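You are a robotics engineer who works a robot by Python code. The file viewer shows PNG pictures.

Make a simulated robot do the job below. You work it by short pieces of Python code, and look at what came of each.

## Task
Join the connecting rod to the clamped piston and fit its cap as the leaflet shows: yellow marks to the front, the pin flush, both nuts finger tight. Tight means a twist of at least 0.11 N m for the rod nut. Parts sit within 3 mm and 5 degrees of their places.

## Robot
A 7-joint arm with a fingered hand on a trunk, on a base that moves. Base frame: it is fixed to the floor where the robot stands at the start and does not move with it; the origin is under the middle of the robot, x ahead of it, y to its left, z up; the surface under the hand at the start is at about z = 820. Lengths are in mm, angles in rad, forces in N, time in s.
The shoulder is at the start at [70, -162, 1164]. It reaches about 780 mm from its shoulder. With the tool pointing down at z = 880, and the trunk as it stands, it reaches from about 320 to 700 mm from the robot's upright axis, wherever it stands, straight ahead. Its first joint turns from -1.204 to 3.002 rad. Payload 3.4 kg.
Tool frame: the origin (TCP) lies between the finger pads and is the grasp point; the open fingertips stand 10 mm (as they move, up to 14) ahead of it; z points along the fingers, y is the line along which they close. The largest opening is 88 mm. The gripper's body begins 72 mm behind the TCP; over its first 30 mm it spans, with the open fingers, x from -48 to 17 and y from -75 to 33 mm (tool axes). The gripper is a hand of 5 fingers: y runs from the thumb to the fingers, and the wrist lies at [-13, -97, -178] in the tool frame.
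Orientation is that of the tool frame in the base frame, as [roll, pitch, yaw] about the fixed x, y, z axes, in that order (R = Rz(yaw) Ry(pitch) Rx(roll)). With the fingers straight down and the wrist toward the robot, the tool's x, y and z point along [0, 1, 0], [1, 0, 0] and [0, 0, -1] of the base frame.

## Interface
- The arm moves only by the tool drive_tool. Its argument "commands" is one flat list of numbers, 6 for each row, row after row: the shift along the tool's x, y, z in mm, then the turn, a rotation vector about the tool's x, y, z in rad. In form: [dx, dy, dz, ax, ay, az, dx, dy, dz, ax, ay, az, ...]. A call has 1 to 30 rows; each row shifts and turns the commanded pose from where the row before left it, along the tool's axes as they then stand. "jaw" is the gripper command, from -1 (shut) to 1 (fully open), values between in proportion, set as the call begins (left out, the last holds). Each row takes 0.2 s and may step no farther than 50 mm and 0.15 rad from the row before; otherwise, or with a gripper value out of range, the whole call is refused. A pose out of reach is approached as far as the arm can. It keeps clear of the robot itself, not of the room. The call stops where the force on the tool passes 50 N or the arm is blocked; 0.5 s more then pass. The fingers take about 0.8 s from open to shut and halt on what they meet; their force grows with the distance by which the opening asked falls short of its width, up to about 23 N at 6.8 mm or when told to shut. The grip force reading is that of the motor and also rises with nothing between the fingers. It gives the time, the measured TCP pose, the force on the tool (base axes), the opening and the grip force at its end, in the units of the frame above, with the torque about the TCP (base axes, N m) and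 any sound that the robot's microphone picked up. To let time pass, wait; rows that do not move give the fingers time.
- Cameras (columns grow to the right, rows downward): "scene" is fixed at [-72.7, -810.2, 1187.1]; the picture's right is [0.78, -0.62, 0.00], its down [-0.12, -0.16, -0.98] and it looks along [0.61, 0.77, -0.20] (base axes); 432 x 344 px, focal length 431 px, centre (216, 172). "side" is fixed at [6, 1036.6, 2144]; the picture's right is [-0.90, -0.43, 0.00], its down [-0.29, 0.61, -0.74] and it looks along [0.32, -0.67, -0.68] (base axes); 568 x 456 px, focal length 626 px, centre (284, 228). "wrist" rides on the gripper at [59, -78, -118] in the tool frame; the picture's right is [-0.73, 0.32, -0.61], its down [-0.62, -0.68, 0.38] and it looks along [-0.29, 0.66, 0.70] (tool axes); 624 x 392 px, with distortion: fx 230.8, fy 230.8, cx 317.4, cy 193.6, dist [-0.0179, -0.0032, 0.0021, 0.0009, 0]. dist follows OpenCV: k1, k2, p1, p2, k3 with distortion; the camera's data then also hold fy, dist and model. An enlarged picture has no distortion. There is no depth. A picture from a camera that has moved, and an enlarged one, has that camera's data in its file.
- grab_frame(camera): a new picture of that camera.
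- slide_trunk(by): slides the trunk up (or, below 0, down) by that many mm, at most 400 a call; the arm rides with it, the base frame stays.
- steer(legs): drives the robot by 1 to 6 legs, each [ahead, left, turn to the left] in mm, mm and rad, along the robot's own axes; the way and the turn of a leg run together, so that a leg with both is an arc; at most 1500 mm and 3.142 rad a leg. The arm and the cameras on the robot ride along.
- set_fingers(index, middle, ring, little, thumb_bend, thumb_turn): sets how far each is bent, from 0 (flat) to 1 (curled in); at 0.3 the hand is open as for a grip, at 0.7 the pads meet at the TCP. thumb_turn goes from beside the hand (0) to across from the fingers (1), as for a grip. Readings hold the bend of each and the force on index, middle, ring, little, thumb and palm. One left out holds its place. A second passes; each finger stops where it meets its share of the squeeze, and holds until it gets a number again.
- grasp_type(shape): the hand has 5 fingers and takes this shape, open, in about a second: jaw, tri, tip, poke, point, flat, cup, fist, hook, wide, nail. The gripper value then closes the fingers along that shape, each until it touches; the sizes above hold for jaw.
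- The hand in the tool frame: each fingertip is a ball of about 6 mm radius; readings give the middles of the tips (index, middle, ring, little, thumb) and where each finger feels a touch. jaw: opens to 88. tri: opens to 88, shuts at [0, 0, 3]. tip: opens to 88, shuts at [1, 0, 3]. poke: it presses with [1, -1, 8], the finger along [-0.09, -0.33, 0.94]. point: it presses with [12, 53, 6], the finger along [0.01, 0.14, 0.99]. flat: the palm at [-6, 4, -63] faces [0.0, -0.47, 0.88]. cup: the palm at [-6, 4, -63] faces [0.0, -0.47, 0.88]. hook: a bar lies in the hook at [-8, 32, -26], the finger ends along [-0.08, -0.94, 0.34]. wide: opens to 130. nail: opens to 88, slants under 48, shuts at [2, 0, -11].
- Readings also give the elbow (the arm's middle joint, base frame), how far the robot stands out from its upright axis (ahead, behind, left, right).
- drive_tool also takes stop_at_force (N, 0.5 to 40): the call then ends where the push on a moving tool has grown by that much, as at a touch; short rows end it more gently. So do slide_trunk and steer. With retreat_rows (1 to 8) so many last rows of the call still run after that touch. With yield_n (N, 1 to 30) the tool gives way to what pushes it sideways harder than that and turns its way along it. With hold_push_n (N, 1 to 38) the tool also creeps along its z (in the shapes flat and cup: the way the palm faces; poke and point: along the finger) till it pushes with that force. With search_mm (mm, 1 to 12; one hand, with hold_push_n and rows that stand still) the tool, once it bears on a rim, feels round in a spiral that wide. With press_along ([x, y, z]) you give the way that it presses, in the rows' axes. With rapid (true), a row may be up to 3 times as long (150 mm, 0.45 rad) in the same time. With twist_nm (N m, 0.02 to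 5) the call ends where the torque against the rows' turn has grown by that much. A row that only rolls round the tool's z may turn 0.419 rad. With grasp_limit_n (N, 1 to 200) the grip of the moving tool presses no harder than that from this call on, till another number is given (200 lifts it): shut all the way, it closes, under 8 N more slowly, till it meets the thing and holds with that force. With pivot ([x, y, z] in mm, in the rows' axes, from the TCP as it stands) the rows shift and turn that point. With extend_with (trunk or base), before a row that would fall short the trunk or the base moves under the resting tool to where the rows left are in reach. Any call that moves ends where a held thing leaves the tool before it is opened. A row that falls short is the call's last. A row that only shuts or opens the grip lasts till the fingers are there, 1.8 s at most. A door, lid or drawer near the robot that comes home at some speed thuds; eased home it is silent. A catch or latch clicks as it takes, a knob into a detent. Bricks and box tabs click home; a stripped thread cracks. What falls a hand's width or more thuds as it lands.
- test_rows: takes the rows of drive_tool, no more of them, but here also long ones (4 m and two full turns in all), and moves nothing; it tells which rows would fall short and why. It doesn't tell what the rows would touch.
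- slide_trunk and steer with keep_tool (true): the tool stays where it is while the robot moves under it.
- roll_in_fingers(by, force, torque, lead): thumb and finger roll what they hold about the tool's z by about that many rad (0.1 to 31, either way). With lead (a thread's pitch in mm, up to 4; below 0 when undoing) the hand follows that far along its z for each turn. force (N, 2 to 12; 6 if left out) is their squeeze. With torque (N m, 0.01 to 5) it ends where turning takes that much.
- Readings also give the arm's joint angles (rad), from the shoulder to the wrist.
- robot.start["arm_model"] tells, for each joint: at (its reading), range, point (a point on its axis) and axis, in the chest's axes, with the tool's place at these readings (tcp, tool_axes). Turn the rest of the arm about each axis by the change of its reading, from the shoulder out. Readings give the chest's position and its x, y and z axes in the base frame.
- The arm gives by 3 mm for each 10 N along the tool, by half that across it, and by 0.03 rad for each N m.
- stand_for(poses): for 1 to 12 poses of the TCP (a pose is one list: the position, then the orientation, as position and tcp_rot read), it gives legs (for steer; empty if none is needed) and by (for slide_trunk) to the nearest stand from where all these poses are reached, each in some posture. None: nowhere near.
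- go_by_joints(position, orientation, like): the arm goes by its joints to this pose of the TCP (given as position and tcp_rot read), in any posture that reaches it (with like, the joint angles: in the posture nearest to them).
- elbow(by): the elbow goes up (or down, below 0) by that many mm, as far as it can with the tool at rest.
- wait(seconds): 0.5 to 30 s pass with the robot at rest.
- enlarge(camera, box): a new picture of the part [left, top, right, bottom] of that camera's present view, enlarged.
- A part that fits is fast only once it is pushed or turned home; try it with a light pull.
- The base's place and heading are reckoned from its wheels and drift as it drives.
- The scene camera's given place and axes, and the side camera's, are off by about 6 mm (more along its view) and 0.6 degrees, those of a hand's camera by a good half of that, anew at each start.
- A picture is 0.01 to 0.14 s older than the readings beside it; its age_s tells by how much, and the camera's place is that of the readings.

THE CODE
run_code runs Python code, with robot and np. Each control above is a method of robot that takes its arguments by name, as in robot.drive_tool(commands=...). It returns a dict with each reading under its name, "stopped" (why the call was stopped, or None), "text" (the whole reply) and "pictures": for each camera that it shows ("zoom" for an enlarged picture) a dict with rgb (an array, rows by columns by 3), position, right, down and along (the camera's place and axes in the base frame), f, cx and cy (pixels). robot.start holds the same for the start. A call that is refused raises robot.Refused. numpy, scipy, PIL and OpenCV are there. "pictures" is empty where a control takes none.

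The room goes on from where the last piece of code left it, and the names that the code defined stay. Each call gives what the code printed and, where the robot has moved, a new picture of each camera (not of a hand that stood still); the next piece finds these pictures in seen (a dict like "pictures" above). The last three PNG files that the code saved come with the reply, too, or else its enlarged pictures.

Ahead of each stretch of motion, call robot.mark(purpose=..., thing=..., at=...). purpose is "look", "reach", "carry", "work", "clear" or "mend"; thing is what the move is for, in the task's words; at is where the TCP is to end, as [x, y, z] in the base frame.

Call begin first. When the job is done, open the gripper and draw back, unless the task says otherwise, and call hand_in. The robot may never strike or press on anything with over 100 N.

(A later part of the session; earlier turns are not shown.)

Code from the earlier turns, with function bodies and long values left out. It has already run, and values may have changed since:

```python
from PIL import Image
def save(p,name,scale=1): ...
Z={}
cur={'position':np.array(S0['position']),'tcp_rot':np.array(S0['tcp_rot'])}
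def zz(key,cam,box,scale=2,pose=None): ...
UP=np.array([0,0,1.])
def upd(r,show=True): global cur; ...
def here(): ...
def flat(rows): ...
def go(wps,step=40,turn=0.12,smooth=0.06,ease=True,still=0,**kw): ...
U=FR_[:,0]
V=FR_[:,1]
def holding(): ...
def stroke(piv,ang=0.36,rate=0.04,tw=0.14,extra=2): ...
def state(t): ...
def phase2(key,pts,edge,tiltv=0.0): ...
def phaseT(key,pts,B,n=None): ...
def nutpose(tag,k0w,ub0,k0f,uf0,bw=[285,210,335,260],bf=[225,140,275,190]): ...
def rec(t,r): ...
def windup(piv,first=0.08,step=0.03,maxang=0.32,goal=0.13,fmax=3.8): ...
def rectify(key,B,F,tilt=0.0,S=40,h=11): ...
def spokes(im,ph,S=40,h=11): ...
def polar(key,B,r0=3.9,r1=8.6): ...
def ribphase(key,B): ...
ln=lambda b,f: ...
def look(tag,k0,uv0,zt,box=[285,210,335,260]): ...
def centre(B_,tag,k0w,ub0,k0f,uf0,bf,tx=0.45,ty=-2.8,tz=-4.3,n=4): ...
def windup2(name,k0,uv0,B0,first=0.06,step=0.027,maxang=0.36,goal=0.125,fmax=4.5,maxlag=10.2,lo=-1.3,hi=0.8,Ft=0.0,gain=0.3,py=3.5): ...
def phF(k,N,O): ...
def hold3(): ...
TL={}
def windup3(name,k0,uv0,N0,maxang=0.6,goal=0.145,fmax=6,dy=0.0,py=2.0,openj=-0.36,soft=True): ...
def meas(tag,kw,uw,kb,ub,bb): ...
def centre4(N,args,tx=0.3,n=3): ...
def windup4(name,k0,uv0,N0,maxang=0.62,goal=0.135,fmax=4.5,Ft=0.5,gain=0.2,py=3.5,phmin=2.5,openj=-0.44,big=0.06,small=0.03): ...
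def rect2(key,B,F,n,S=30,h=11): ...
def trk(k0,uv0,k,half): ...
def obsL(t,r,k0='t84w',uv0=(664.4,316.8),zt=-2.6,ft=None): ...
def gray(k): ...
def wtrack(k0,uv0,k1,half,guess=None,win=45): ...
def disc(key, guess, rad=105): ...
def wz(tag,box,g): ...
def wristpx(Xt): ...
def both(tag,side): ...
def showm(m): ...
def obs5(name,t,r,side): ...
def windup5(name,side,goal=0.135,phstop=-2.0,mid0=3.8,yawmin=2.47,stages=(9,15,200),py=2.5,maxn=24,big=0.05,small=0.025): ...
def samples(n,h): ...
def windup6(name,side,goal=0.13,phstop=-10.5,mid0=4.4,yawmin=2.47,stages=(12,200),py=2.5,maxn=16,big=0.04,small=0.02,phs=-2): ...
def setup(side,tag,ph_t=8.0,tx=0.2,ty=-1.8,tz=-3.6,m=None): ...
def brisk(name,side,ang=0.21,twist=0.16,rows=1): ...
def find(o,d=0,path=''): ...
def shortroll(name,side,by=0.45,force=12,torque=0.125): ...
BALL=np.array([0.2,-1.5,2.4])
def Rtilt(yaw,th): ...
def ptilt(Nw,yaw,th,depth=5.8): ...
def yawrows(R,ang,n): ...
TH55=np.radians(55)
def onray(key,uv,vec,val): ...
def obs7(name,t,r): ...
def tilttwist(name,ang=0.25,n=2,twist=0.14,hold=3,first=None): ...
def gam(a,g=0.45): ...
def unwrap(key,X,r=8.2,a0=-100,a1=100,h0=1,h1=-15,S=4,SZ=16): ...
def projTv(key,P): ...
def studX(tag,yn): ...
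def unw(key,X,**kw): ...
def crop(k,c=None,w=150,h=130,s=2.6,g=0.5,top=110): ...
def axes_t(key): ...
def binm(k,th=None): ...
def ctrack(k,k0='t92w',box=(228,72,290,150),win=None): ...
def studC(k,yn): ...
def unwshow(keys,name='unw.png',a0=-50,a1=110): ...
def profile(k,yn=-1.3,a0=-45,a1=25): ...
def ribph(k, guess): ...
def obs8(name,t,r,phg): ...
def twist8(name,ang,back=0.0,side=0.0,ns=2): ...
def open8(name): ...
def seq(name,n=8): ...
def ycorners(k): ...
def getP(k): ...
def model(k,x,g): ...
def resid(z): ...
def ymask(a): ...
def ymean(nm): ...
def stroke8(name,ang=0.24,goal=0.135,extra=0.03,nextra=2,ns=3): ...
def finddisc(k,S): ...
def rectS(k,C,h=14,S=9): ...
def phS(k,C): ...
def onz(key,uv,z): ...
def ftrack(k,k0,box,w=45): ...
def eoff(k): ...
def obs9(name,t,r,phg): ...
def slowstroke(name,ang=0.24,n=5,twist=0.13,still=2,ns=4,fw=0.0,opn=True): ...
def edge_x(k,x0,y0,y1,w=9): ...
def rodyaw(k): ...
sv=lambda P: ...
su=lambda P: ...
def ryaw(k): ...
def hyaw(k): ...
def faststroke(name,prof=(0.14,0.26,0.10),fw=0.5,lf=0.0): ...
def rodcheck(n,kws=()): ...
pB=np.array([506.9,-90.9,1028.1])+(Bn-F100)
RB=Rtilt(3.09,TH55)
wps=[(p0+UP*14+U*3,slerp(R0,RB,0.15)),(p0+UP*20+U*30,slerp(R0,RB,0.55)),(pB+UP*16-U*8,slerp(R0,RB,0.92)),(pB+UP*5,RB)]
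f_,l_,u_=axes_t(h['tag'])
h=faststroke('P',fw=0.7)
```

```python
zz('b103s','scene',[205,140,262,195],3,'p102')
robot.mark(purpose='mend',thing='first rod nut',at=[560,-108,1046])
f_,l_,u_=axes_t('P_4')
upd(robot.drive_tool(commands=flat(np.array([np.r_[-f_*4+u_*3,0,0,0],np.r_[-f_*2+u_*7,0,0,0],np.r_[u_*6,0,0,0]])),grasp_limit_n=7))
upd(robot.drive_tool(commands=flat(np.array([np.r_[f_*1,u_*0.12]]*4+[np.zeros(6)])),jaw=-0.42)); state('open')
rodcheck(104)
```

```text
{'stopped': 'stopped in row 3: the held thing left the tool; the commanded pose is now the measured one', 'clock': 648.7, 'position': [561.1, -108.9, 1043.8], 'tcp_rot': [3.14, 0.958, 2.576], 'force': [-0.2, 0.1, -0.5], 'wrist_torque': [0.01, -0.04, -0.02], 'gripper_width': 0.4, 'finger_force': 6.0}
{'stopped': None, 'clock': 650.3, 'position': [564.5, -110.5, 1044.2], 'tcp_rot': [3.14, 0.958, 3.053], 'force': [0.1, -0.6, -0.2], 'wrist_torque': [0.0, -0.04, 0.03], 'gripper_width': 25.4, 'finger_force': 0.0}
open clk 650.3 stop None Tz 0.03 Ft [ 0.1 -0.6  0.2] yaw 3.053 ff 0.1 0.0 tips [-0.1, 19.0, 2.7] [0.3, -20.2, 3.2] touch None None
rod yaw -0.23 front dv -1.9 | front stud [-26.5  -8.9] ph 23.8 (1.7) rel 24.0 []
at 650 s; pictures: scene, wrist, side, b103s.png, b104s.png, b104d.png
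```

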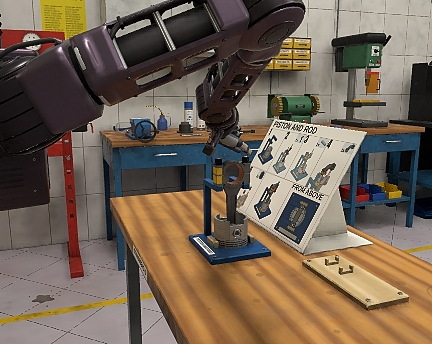

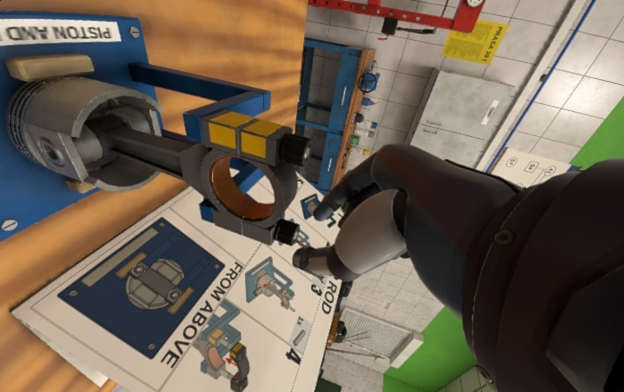

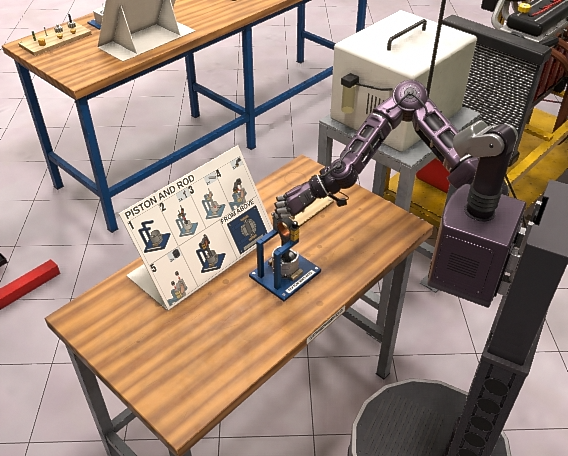

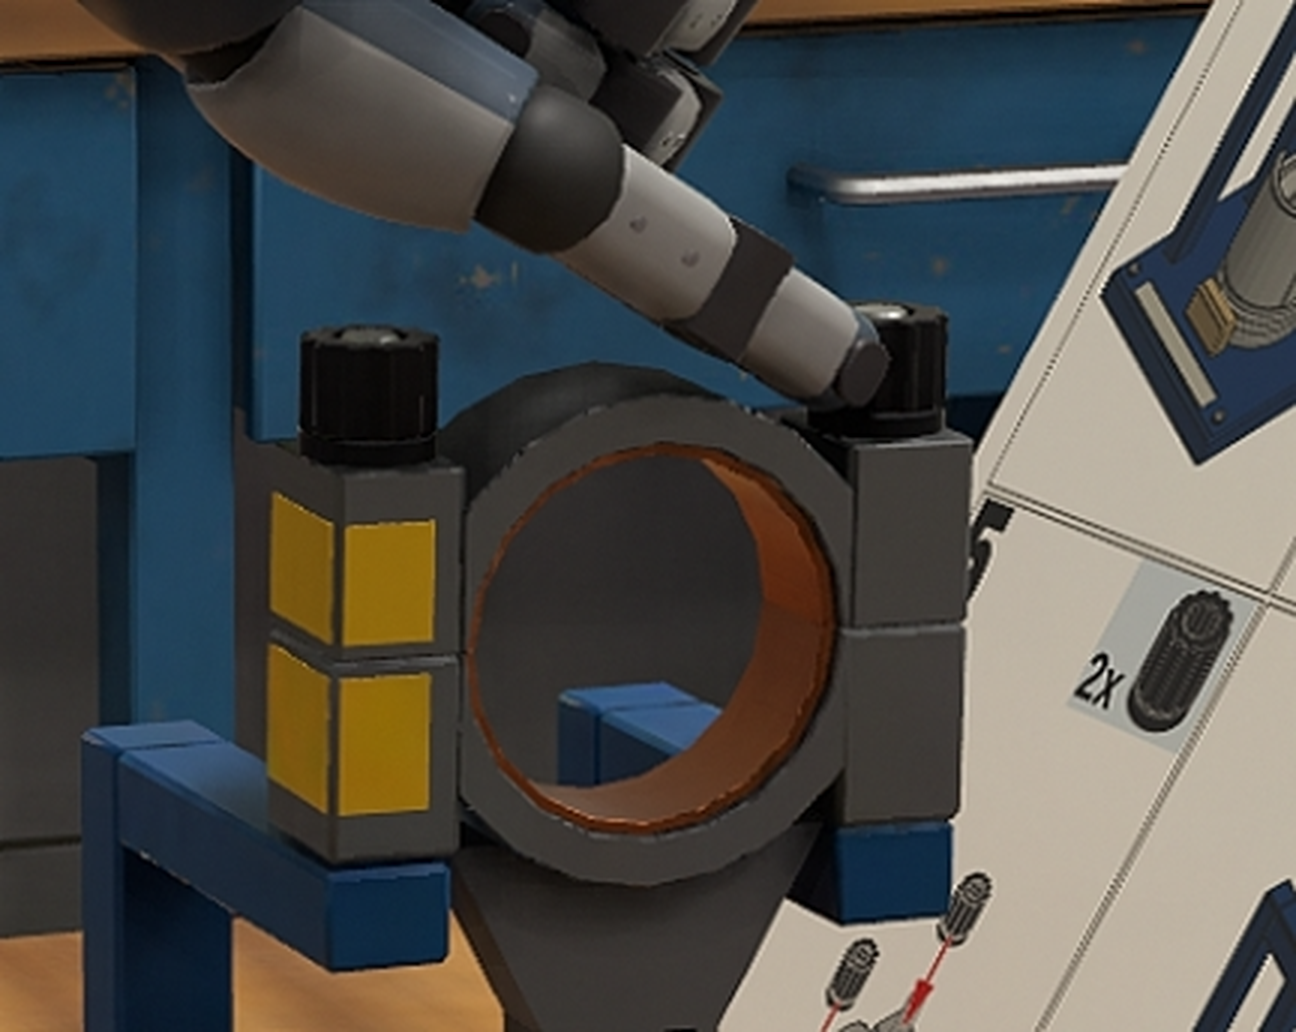

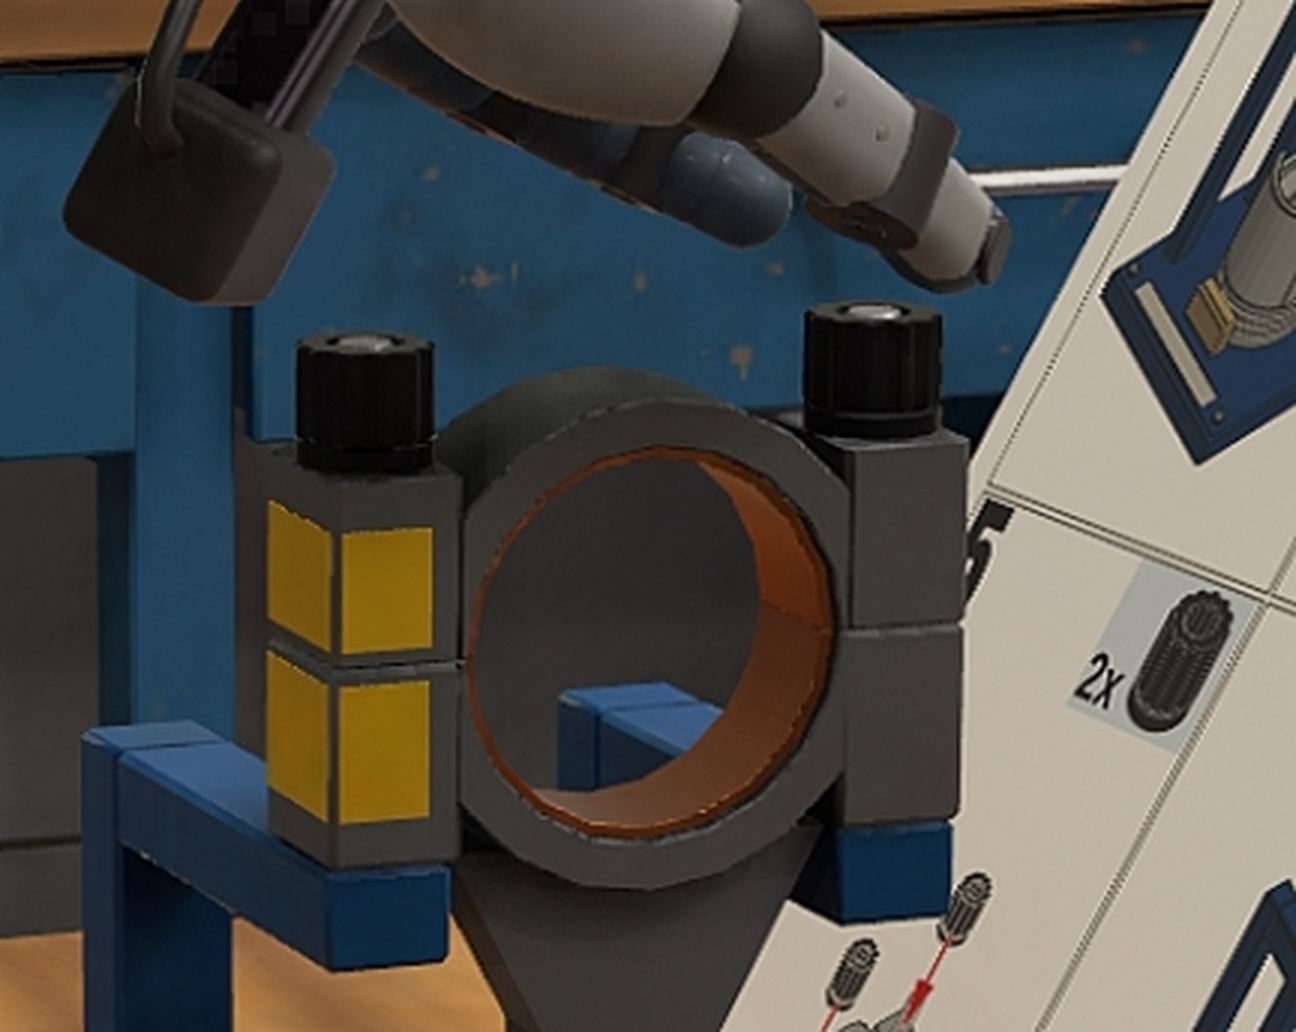

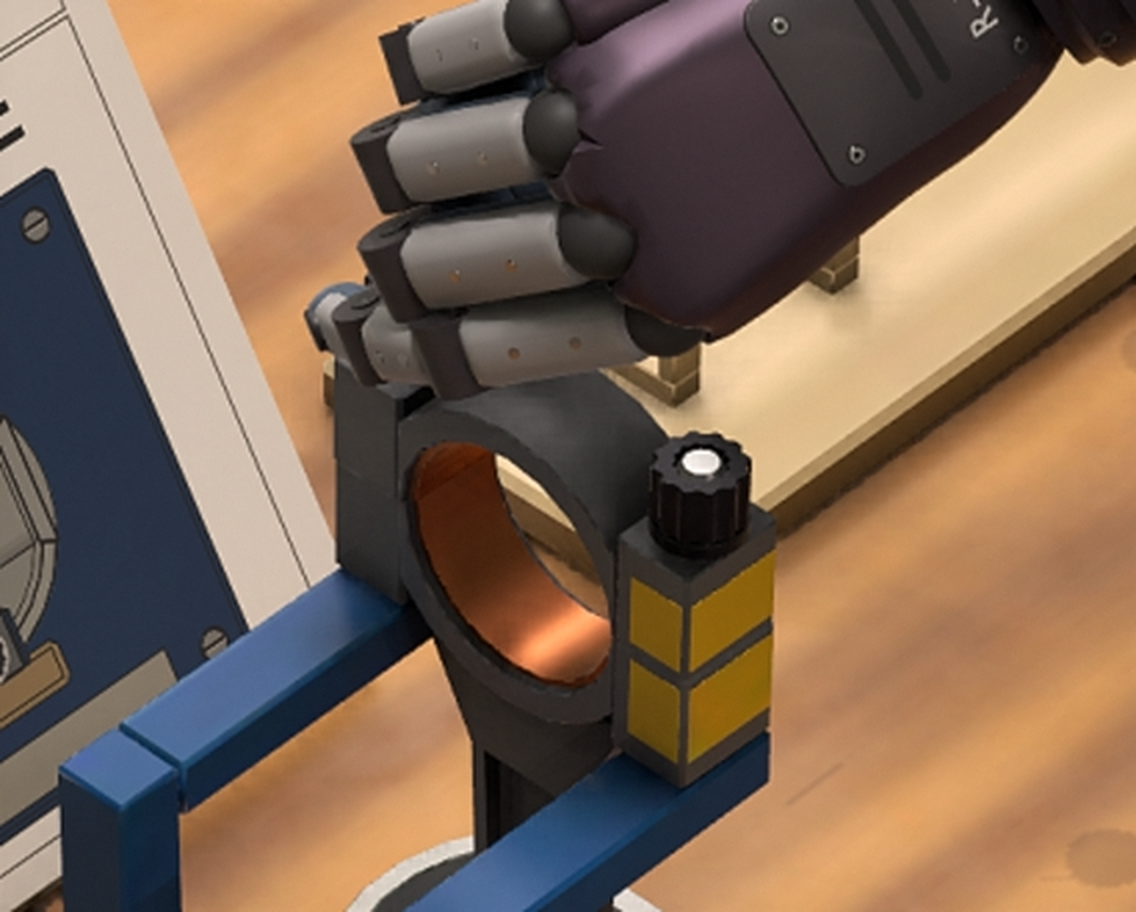

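```python
wz('Q_a',[268,204,318,254],0.45)
print(studC('Q_a',-4),ribph('Q_a',12),ribph('Q_a',17),hyaw('Q_a'))
unwshow([('P_0',-1.3),('P_1',-1.8),('Q_a',-4)]); print([round(hyaw(k),1) for k in ['P_0','P_1','Q_a']])
Image.fromarray(np.hstack([gam(np.asarray(Z[k]['rgb'])) for k in ['P_0','Q_a']])).save('cmp.png')
```

```text
(array([ 7.502, -4.   , 10.298]), array([-49.992,  25.502], dtype=float32), 0.94) (np.float64(13.1), np.float32(16.8)) (np.float64(13.1), np.float32(16.8)) 12.939162267235119
[np.float64(15.2), np.float64(14.4), np.float64(12.9)]
at 650 s; pictures: unw.png, cmp.png
```

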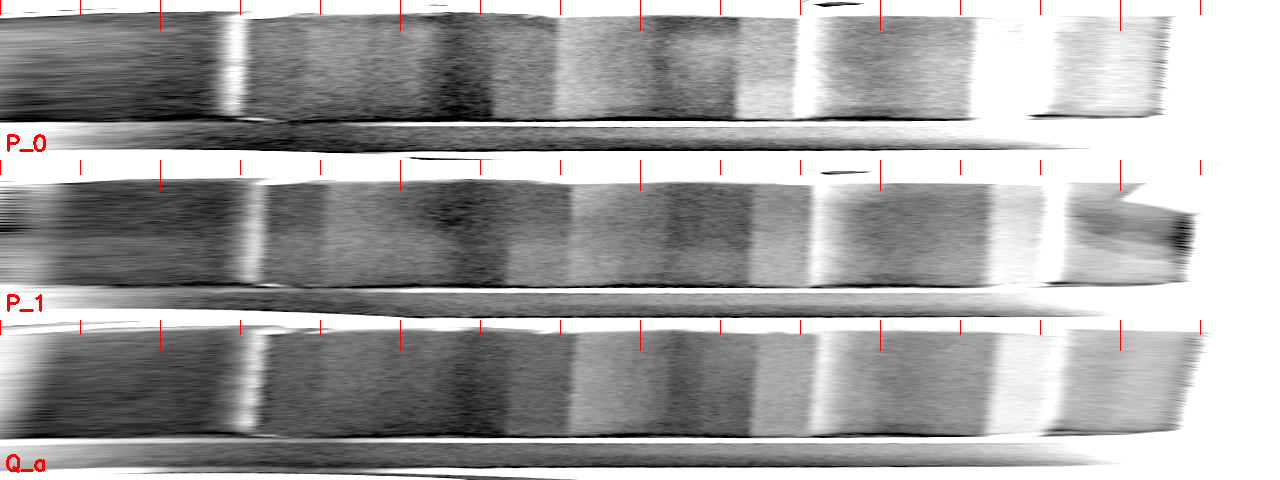

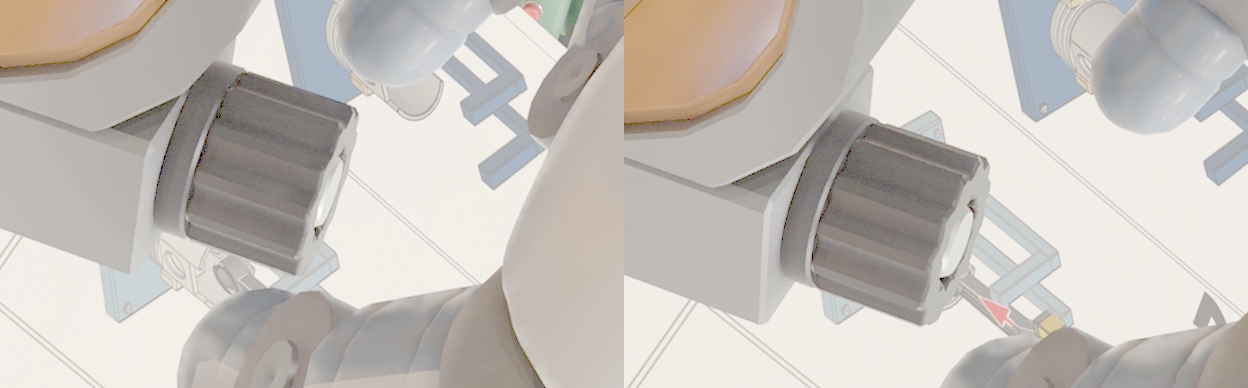

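```python
pQ=np.array([566.6,-111.9,1029.6])+U*0.7-V*1.35
robot.mark(purpose='reach',thing='first rod nut',at=[float(x) for x in pQ])
RQ=Rtilt(3.055,TH55)
go([(pQ+UP*7,RQ),(pQ,RQ)],step=5,turn=0.08,still=1,stop_at_force=6)
TL['Q']=[]
h=obs9('Q','open',None,10)
Image.fromarray(np.hstack([gam(np.asarray(Z[k]['rgb'])) for k in ['P_1',h['tag']]])).save('cmp.png')
```

```text
{'stopped': None, 'clock': 651.8, 'position': [567.9, -113.8, 1031.0], 'tcp_rot': [3.135, 0.961, 3.048], 'force': [-0.7, 0.1, 0.3], 'wrist_torque': [0.01, 0.01, 0.01], 'gripper_width': 25.4, 'finger_force': 0.0}
err [ 1.  -0.4  1.4] [ 4. -1. -2.] q [2.019, 0.506, -2.21, 2.019, 0.284, -0.548, 0.63]
open   t651.8 yaw 3.048 Tz  0.01 F(fwd,y,up) [-0.7  0.   0.3] ff 0.0 0.1 app.fwd -1.34 up 3.8 ph (np.float64(10.0), np.float32(14.9)) q 0.91 [-0.1, 19.0, 2.7] [0.3, -20.2, 3.2] [567.9, -113.8, 1031.0]
at 652 s; pictures: scene, wrist, side, cmp.png
```

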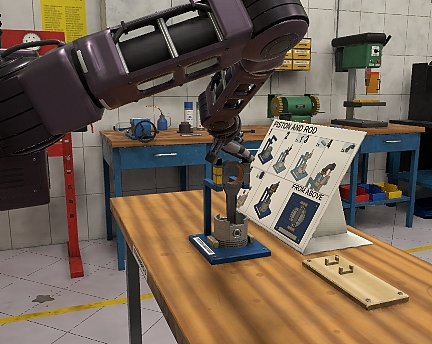

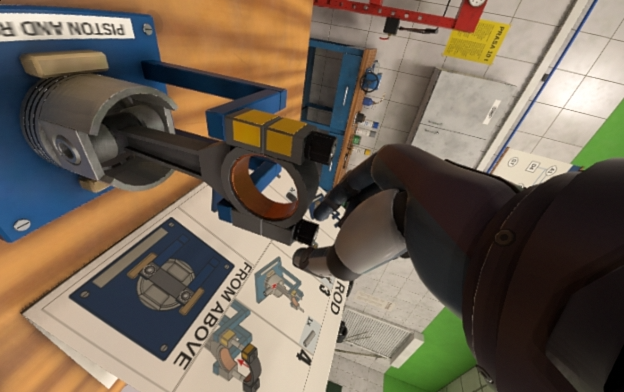

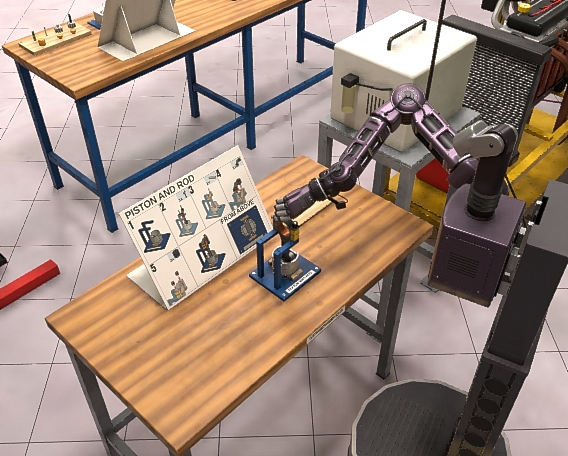

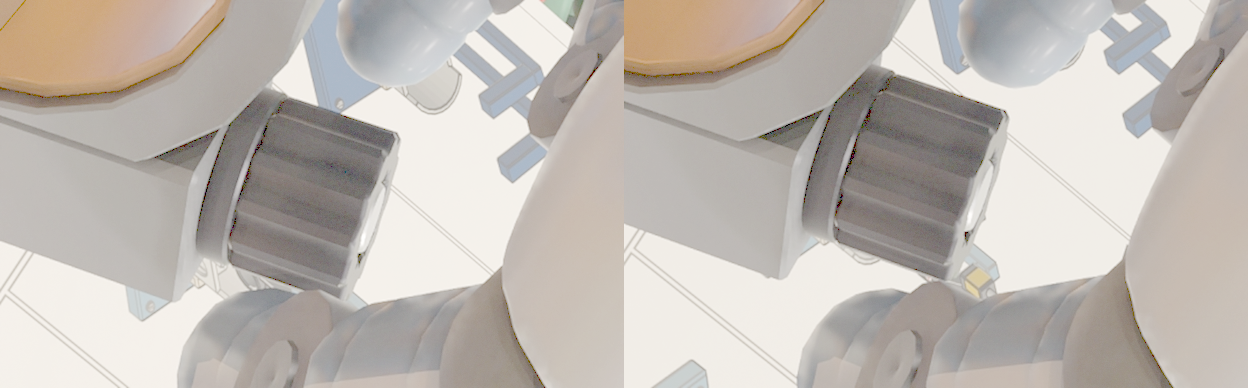

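```python
robot.mark(purpose='mend',thing='connecting rod',at=[569,-110,1029])
f_,l_,u_=axes_t(h['tag']); R=here()[1]
h=obs9('Q','g7',robot.drive_tool(commands=flat(np.array([np.r_[-u_*2.3,0,0,0],np.zeros(6),np.zeros(6)])),jaw=-1,grasp_limit_n=7),10)
if h['e'] is not None and abs(h['e']+1.5)<1.5:
    h=obs9('Q','left',robot.drive_tool(commands=flat(np.array([np.r_[R.T@V*1.45,0,0,0]]*3+[np.zeros(6)])),stop_at_force=8),10)
rodcheck(105); seq('Q',4)
```

```text
g7     t652.9 yaw 3.049 Tz -0.02 F(fwd,y,up) [ 0.6 -0.   0.1] ff 3.7 4.1 app.fwd -4.24 up 6.8 ph (np.float64(8.2), np.float32(12.7)) q 0.90 [0.0, 10.7, 1.8] [0.1, -13.0, 2.1] [567.8, -113.3, 1027.9] 
        e -3.48  I [2.05 0.33] T [-2.38  0.61] N [1.95 0.73] q 0.76 0.89
rod yaw 0.44 front dv -1.0 | front stud [-26.8  -8.3] ph 24.2 (1.7) rel 23.7 []
at 653 s; pictures: scene, wrist, side, b105s.png, b105d.png, seq.png
```

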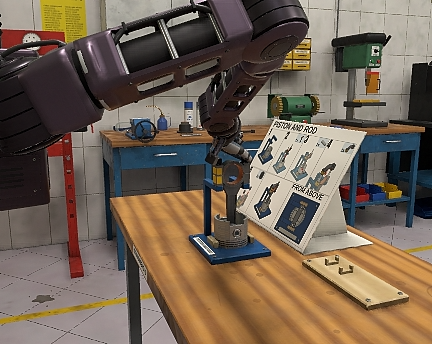

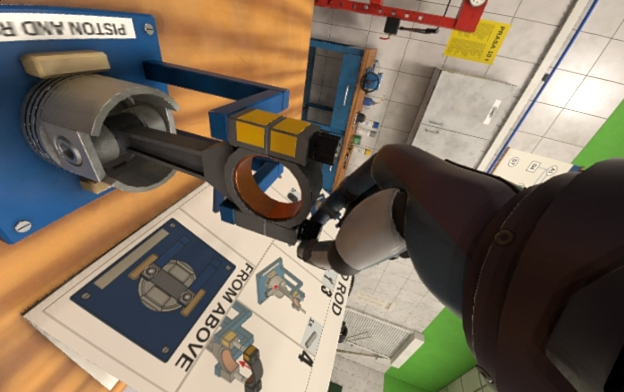

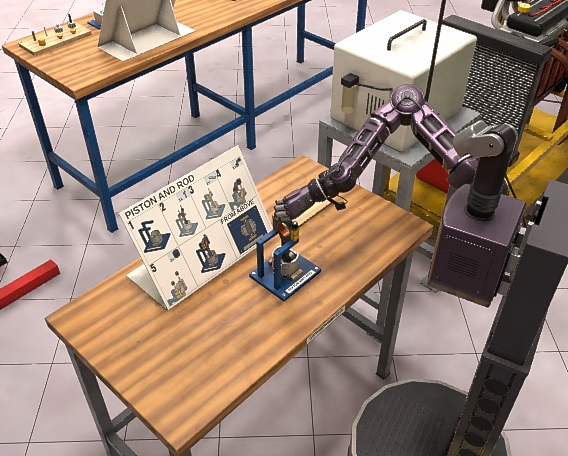

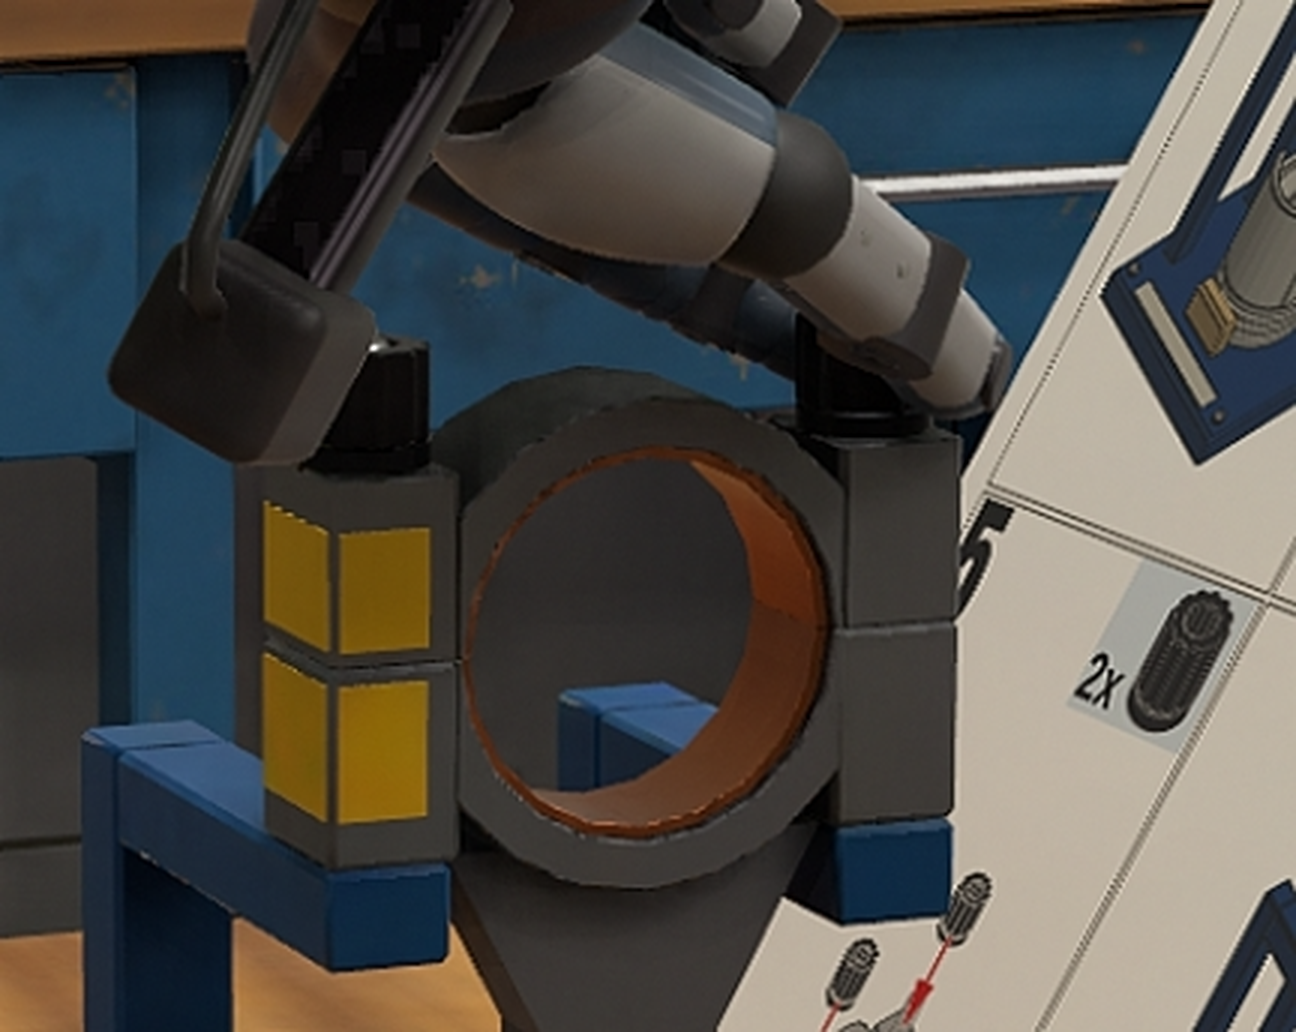

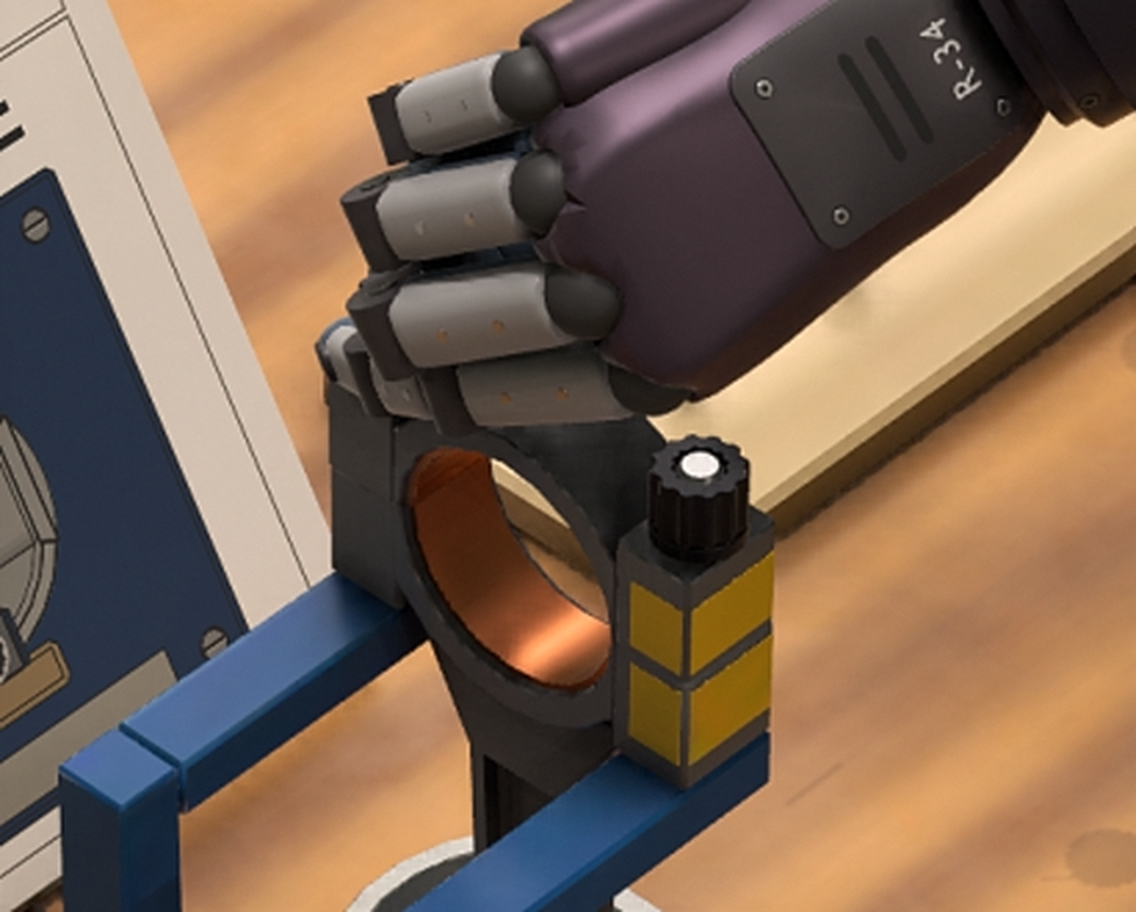

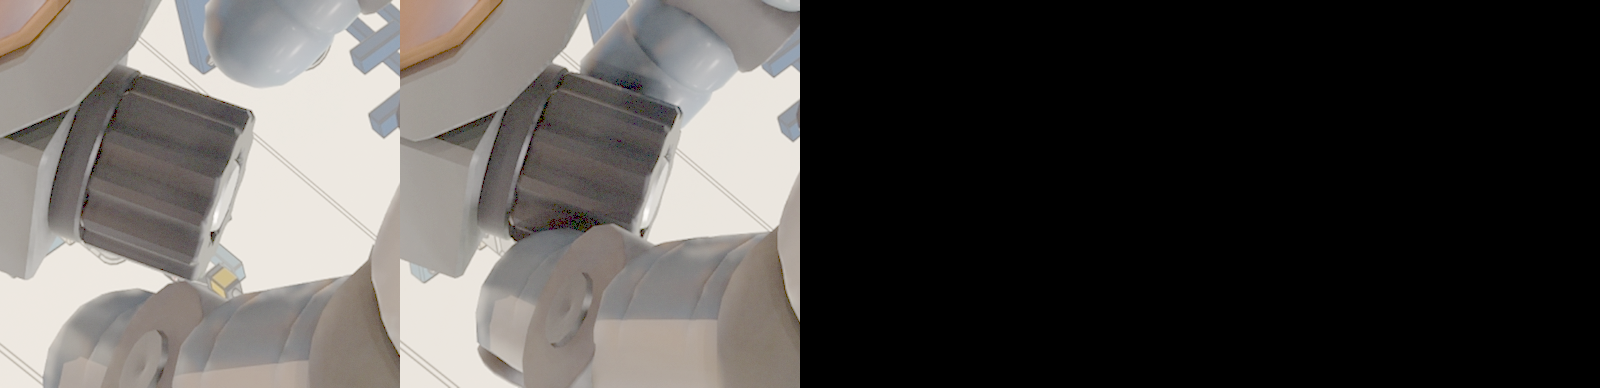

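```python
f_,l_,u_=axes_t(h['tag']); R=here()[1]; piv=h['X']-u_*h['up']
h=obs9('Q','left',robot.drive_tool(commands=flat(np.array([np.r_[R.T@(V*1.1-U*0.65)+u_*0.2,u_*0.016]]*3+[np.zeros(6)]*2)),stop_at_force=8),10)
rodcheck(106); seq('Q',4)
```

```text
left   t654.3 yaw 3.102 Tz -0.03 F(fwd,y,up) [ 2.8 -1.4 -0.3] ff 5.5 6.6 app.fwd -3.74 up 6.9 ph (np.float64(8.6), np.float32(11.4)) q 0.86 [0.9, 10.9, 3.1] [0.0, -11.8, 2.3] [567.9, -111.0, 1029.3] 
        e -1.80  I [2.21 0.23] T [-0.76  0.54] N [1.82 0.78] q 0.71 0.89
rod yaw 2.13 front dv 0.5 | front stud [-27.7  -7.1] ph 22.8 (0.9) rel 20.7 []
at 654 s; pictures: scene, wrist, side, b106s.png, b106d.png, seq.png
```

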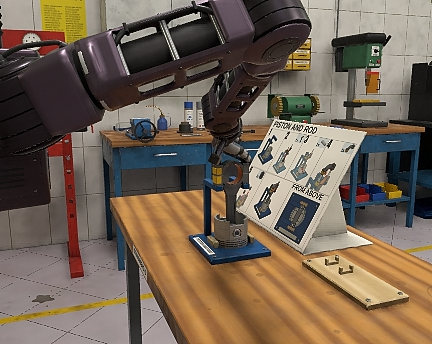

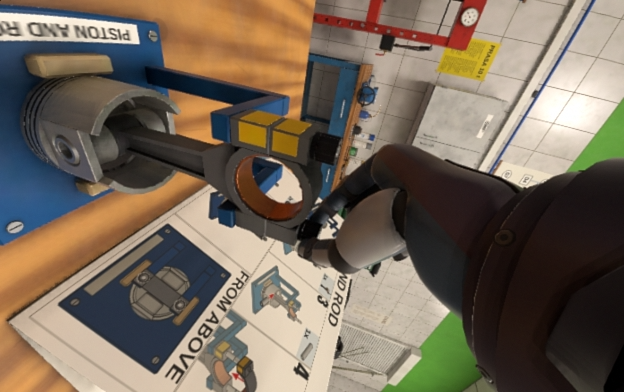

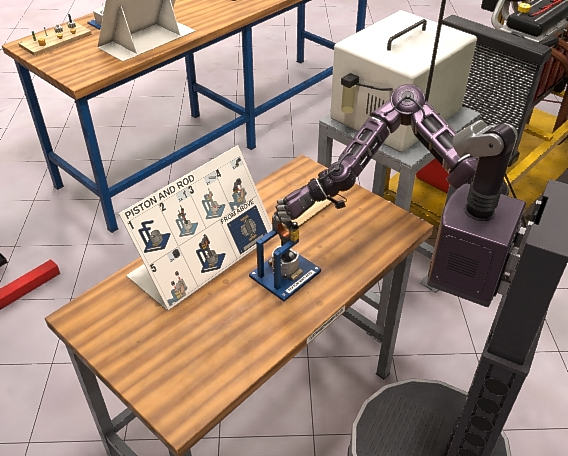

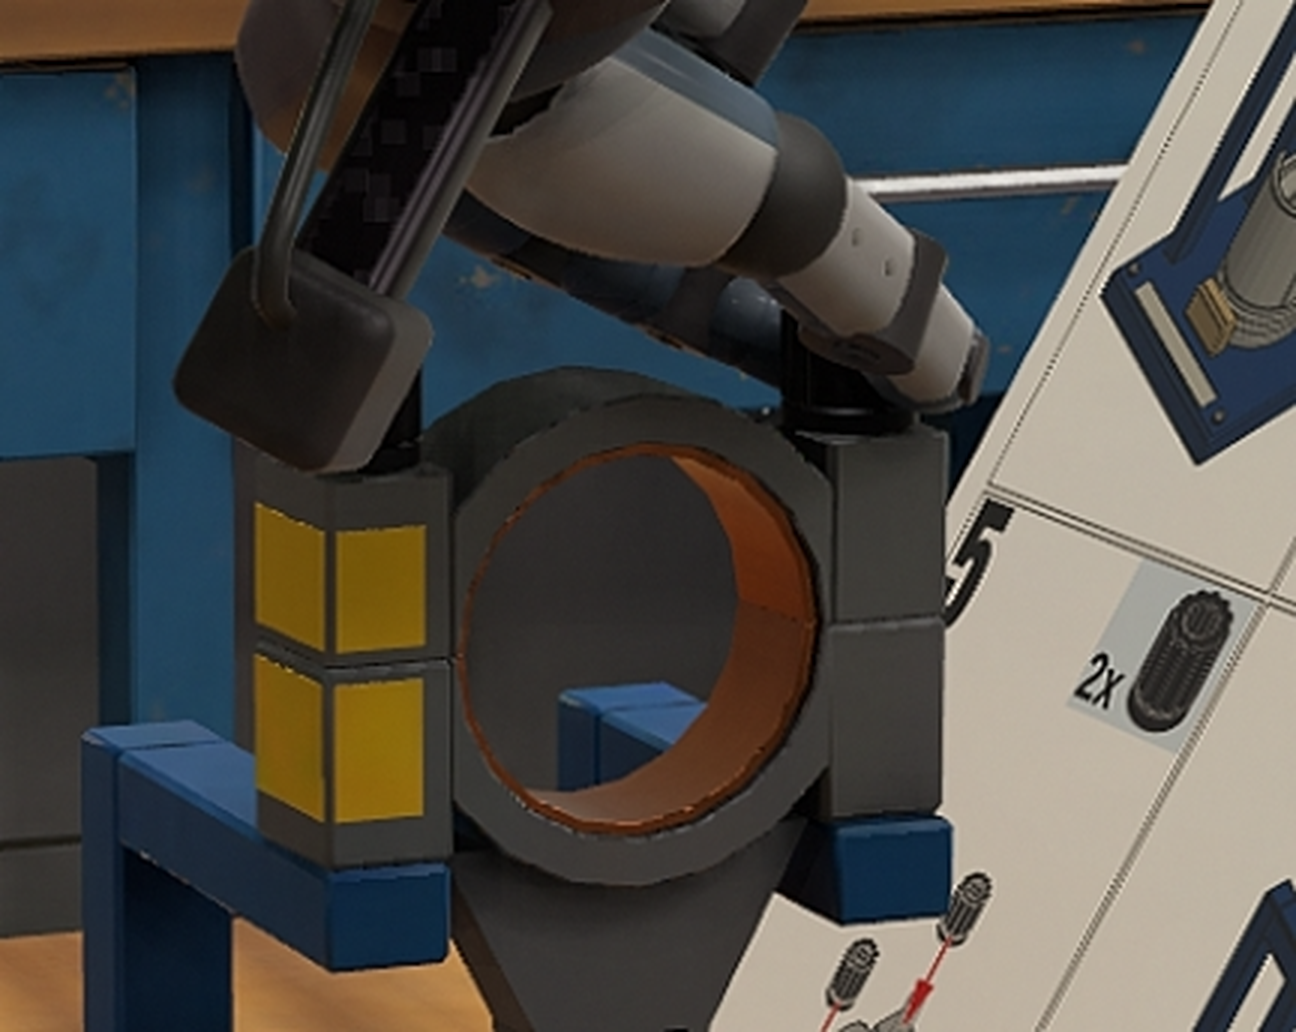

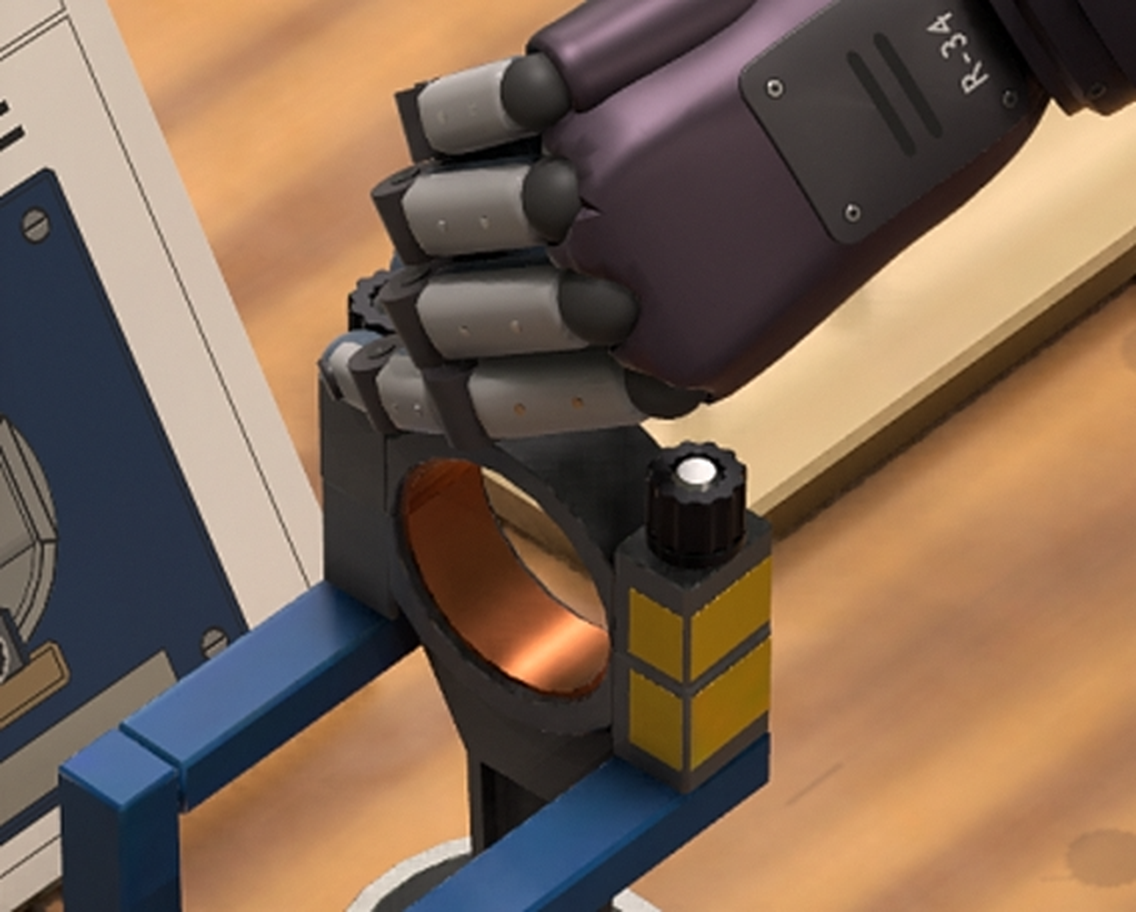

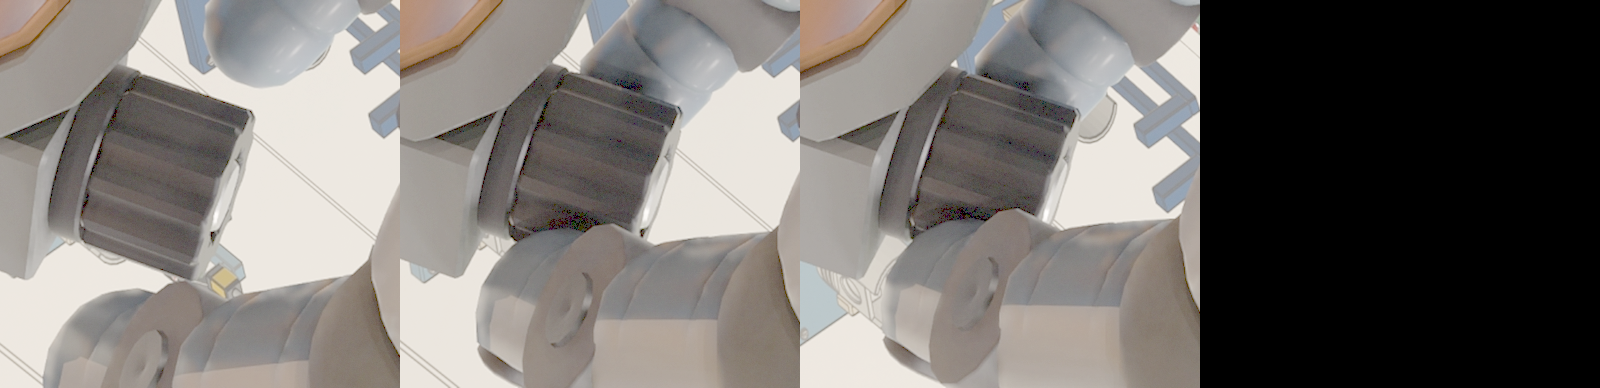

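```python
robot.mark(purpose='work',thing='first rod nut',at=[568,-111,1029])
f_,l_,u_=axes_t(h['tag'])
t=robot.test_rows(commands=flat(np.array([np.r_[0,0,0,-u_*0.13]]*5)))['text']; print(t)
def faststroke2(name,prof,fw0=0.7,fw=0.7,lf=0.0,elim=(-1.7,0.9)):
    H=TL[name]; f_,l_,u_=axes_t(H[-1]['tag'])
    h=obs9(name,'g200',robot.drive_tool(commands=flat(np.array([np.r_[f_*fw0,0,0,0]]+[np.zeros(6)]*3)),jaw=-1,grasp_limit_n=200),H[-1]['ph'])
    if not(h['e'] is not None and min(h['ff'])>15 and abs(h['F'][0])<3.5 and elim[0]<h['e']<elim[1]): return open8(name)
    piv=h['X']-u_*h['up']; piv[1]=(cur['fingertips'][0][1]+cur['fingertips'][4][1])/2+0.5; piv=piv+f_*(h['e']-(piv-BALL)@f_); print('pivot',piv.round(1)); y0=h['yaw']; p0=h['ph']
    rows=np.array([np.r_[(f_*fw+l_*lf)*(i==0),-u_*a] for i,a in enumerate(prof)])
    r=robot.drive_tool(commands=flat(rows),pivot=[float(x) for x in piv],rapid=True)
    h=obs9(name,'quick',r,p0+6-np.degrees(y0-r['tcp_rot'][2]%(2*np.pi)))
    if 'sound' in r['text']: print(r['text'])
    return open8(name)
if 'every row is in reach' in t:
    h=faststroke2('Q',(0.15,0.30,0.16)); seq('Q',4)
    if h: rodcheck(107,[(h['tag'],h['ph'])])
```

```text
every row is in reach
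fingertips at the last pose, as now bent (base frame): [[576.0, -103.0, 1026.0], [538.0, -90.0, 1062.0], [539.0, -94.0, 1077.0], [540.0, -95.0, 1088.0], [561.0, -121.0, 1028.0]]
g200   t655.2 yaw 3.102 Tz  0.03 F(fwd,y,up) [ 0.5 -1.8  0.6] ff 21.2 22.7 app.fwd -4.72 up 7.5 ph (np.float64(8.9), np.float32(12.0)) q 0.86 [0.9, 10.9, 3.1] [0.2, -10.5, 2.0] [568.9, -110.5, 1029.7] 
        e -0.77  I [ 2.32 -0.02] T [1.57 0.45] N [2.41 1.3 ] q 0.74 0.82
pivot [0.6 0.7 1.8]
quick  t656.3 yaw 2.475 Tz -0.10 F(fwd,y,up) [17.9  3.  -0.4] ff 20.9 16.1 app.fwd -10.65 up 11.1 ph (np.float64(-23.3), np.float32(0.4)) q 0.65 [1.8, 3.6, 1.1] [-2.1, 0.3, -2.6] [576.3, -115.3, 1027.7] 
        e -6.10  I [3.37 2.31] T [ 3.09 -2.26] N [6.93 4.05] q 0.22 0.22
LOST
at 656 s; pictures: scene, wrist, side, seq.png
```

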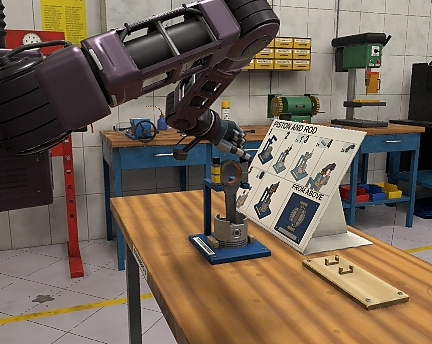

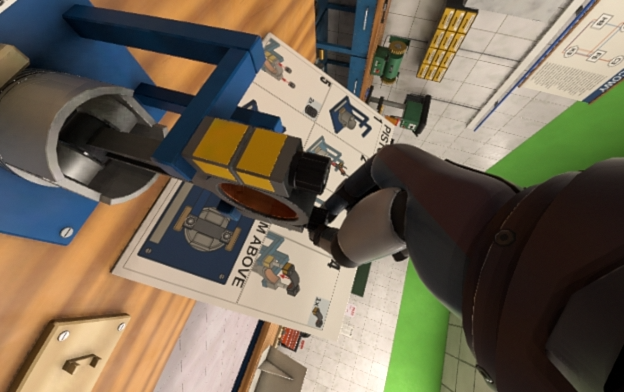

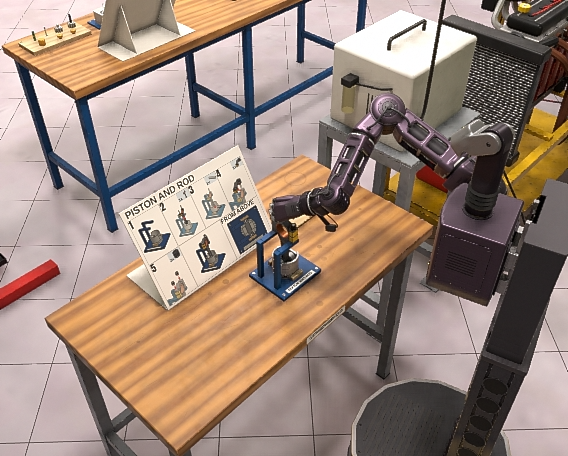

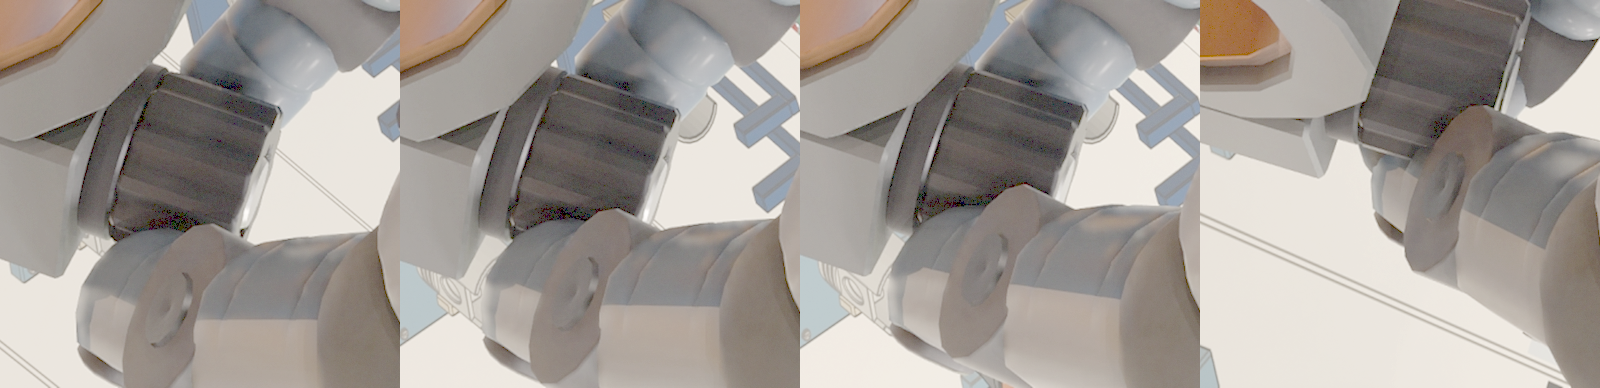

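```python
robot.mark(purpose='mend',thing='first rod nut',at=[570,-111,1029])
zz('b107x','scene',[190,140,275,262],3,'p106')
h=obs9('Q','opened',robot.drive_tool(commands=[0]*24,jaw=-0.42),-20)
rodcheck(107); zz('w107','scene',[190,140,275,262],3,'p107')
Image.fromarray(np.hstack([np.asarray(Z[k]['rgb']) for k in ['b107x','w107']])).resize((1728,688),Image.BICUBIC).save('cmp.png'); seq('Q',4)
save(Z['b107s'],'b107s.png',3)
```

```text
opened t659.1 yaw 2.468 Tz -0.01 F(fwd,y,up) [ 0.8 -0.2  0.1] ff 0.0 0.1 app.fwd -11.28 up 8.5 ph (np.float64(-24.9), np.float32(10.8)) q 0.93 [-0.4, 19.5, 2.7] [-0.4, -19.0, 2.1] [576.6, -115.9, 1029.5] 
rod yaw -2.92 front dv 5.1 []
at 659 s; pictures: scene, wrist, side, cmp.png, seq.png, b107s.png
```

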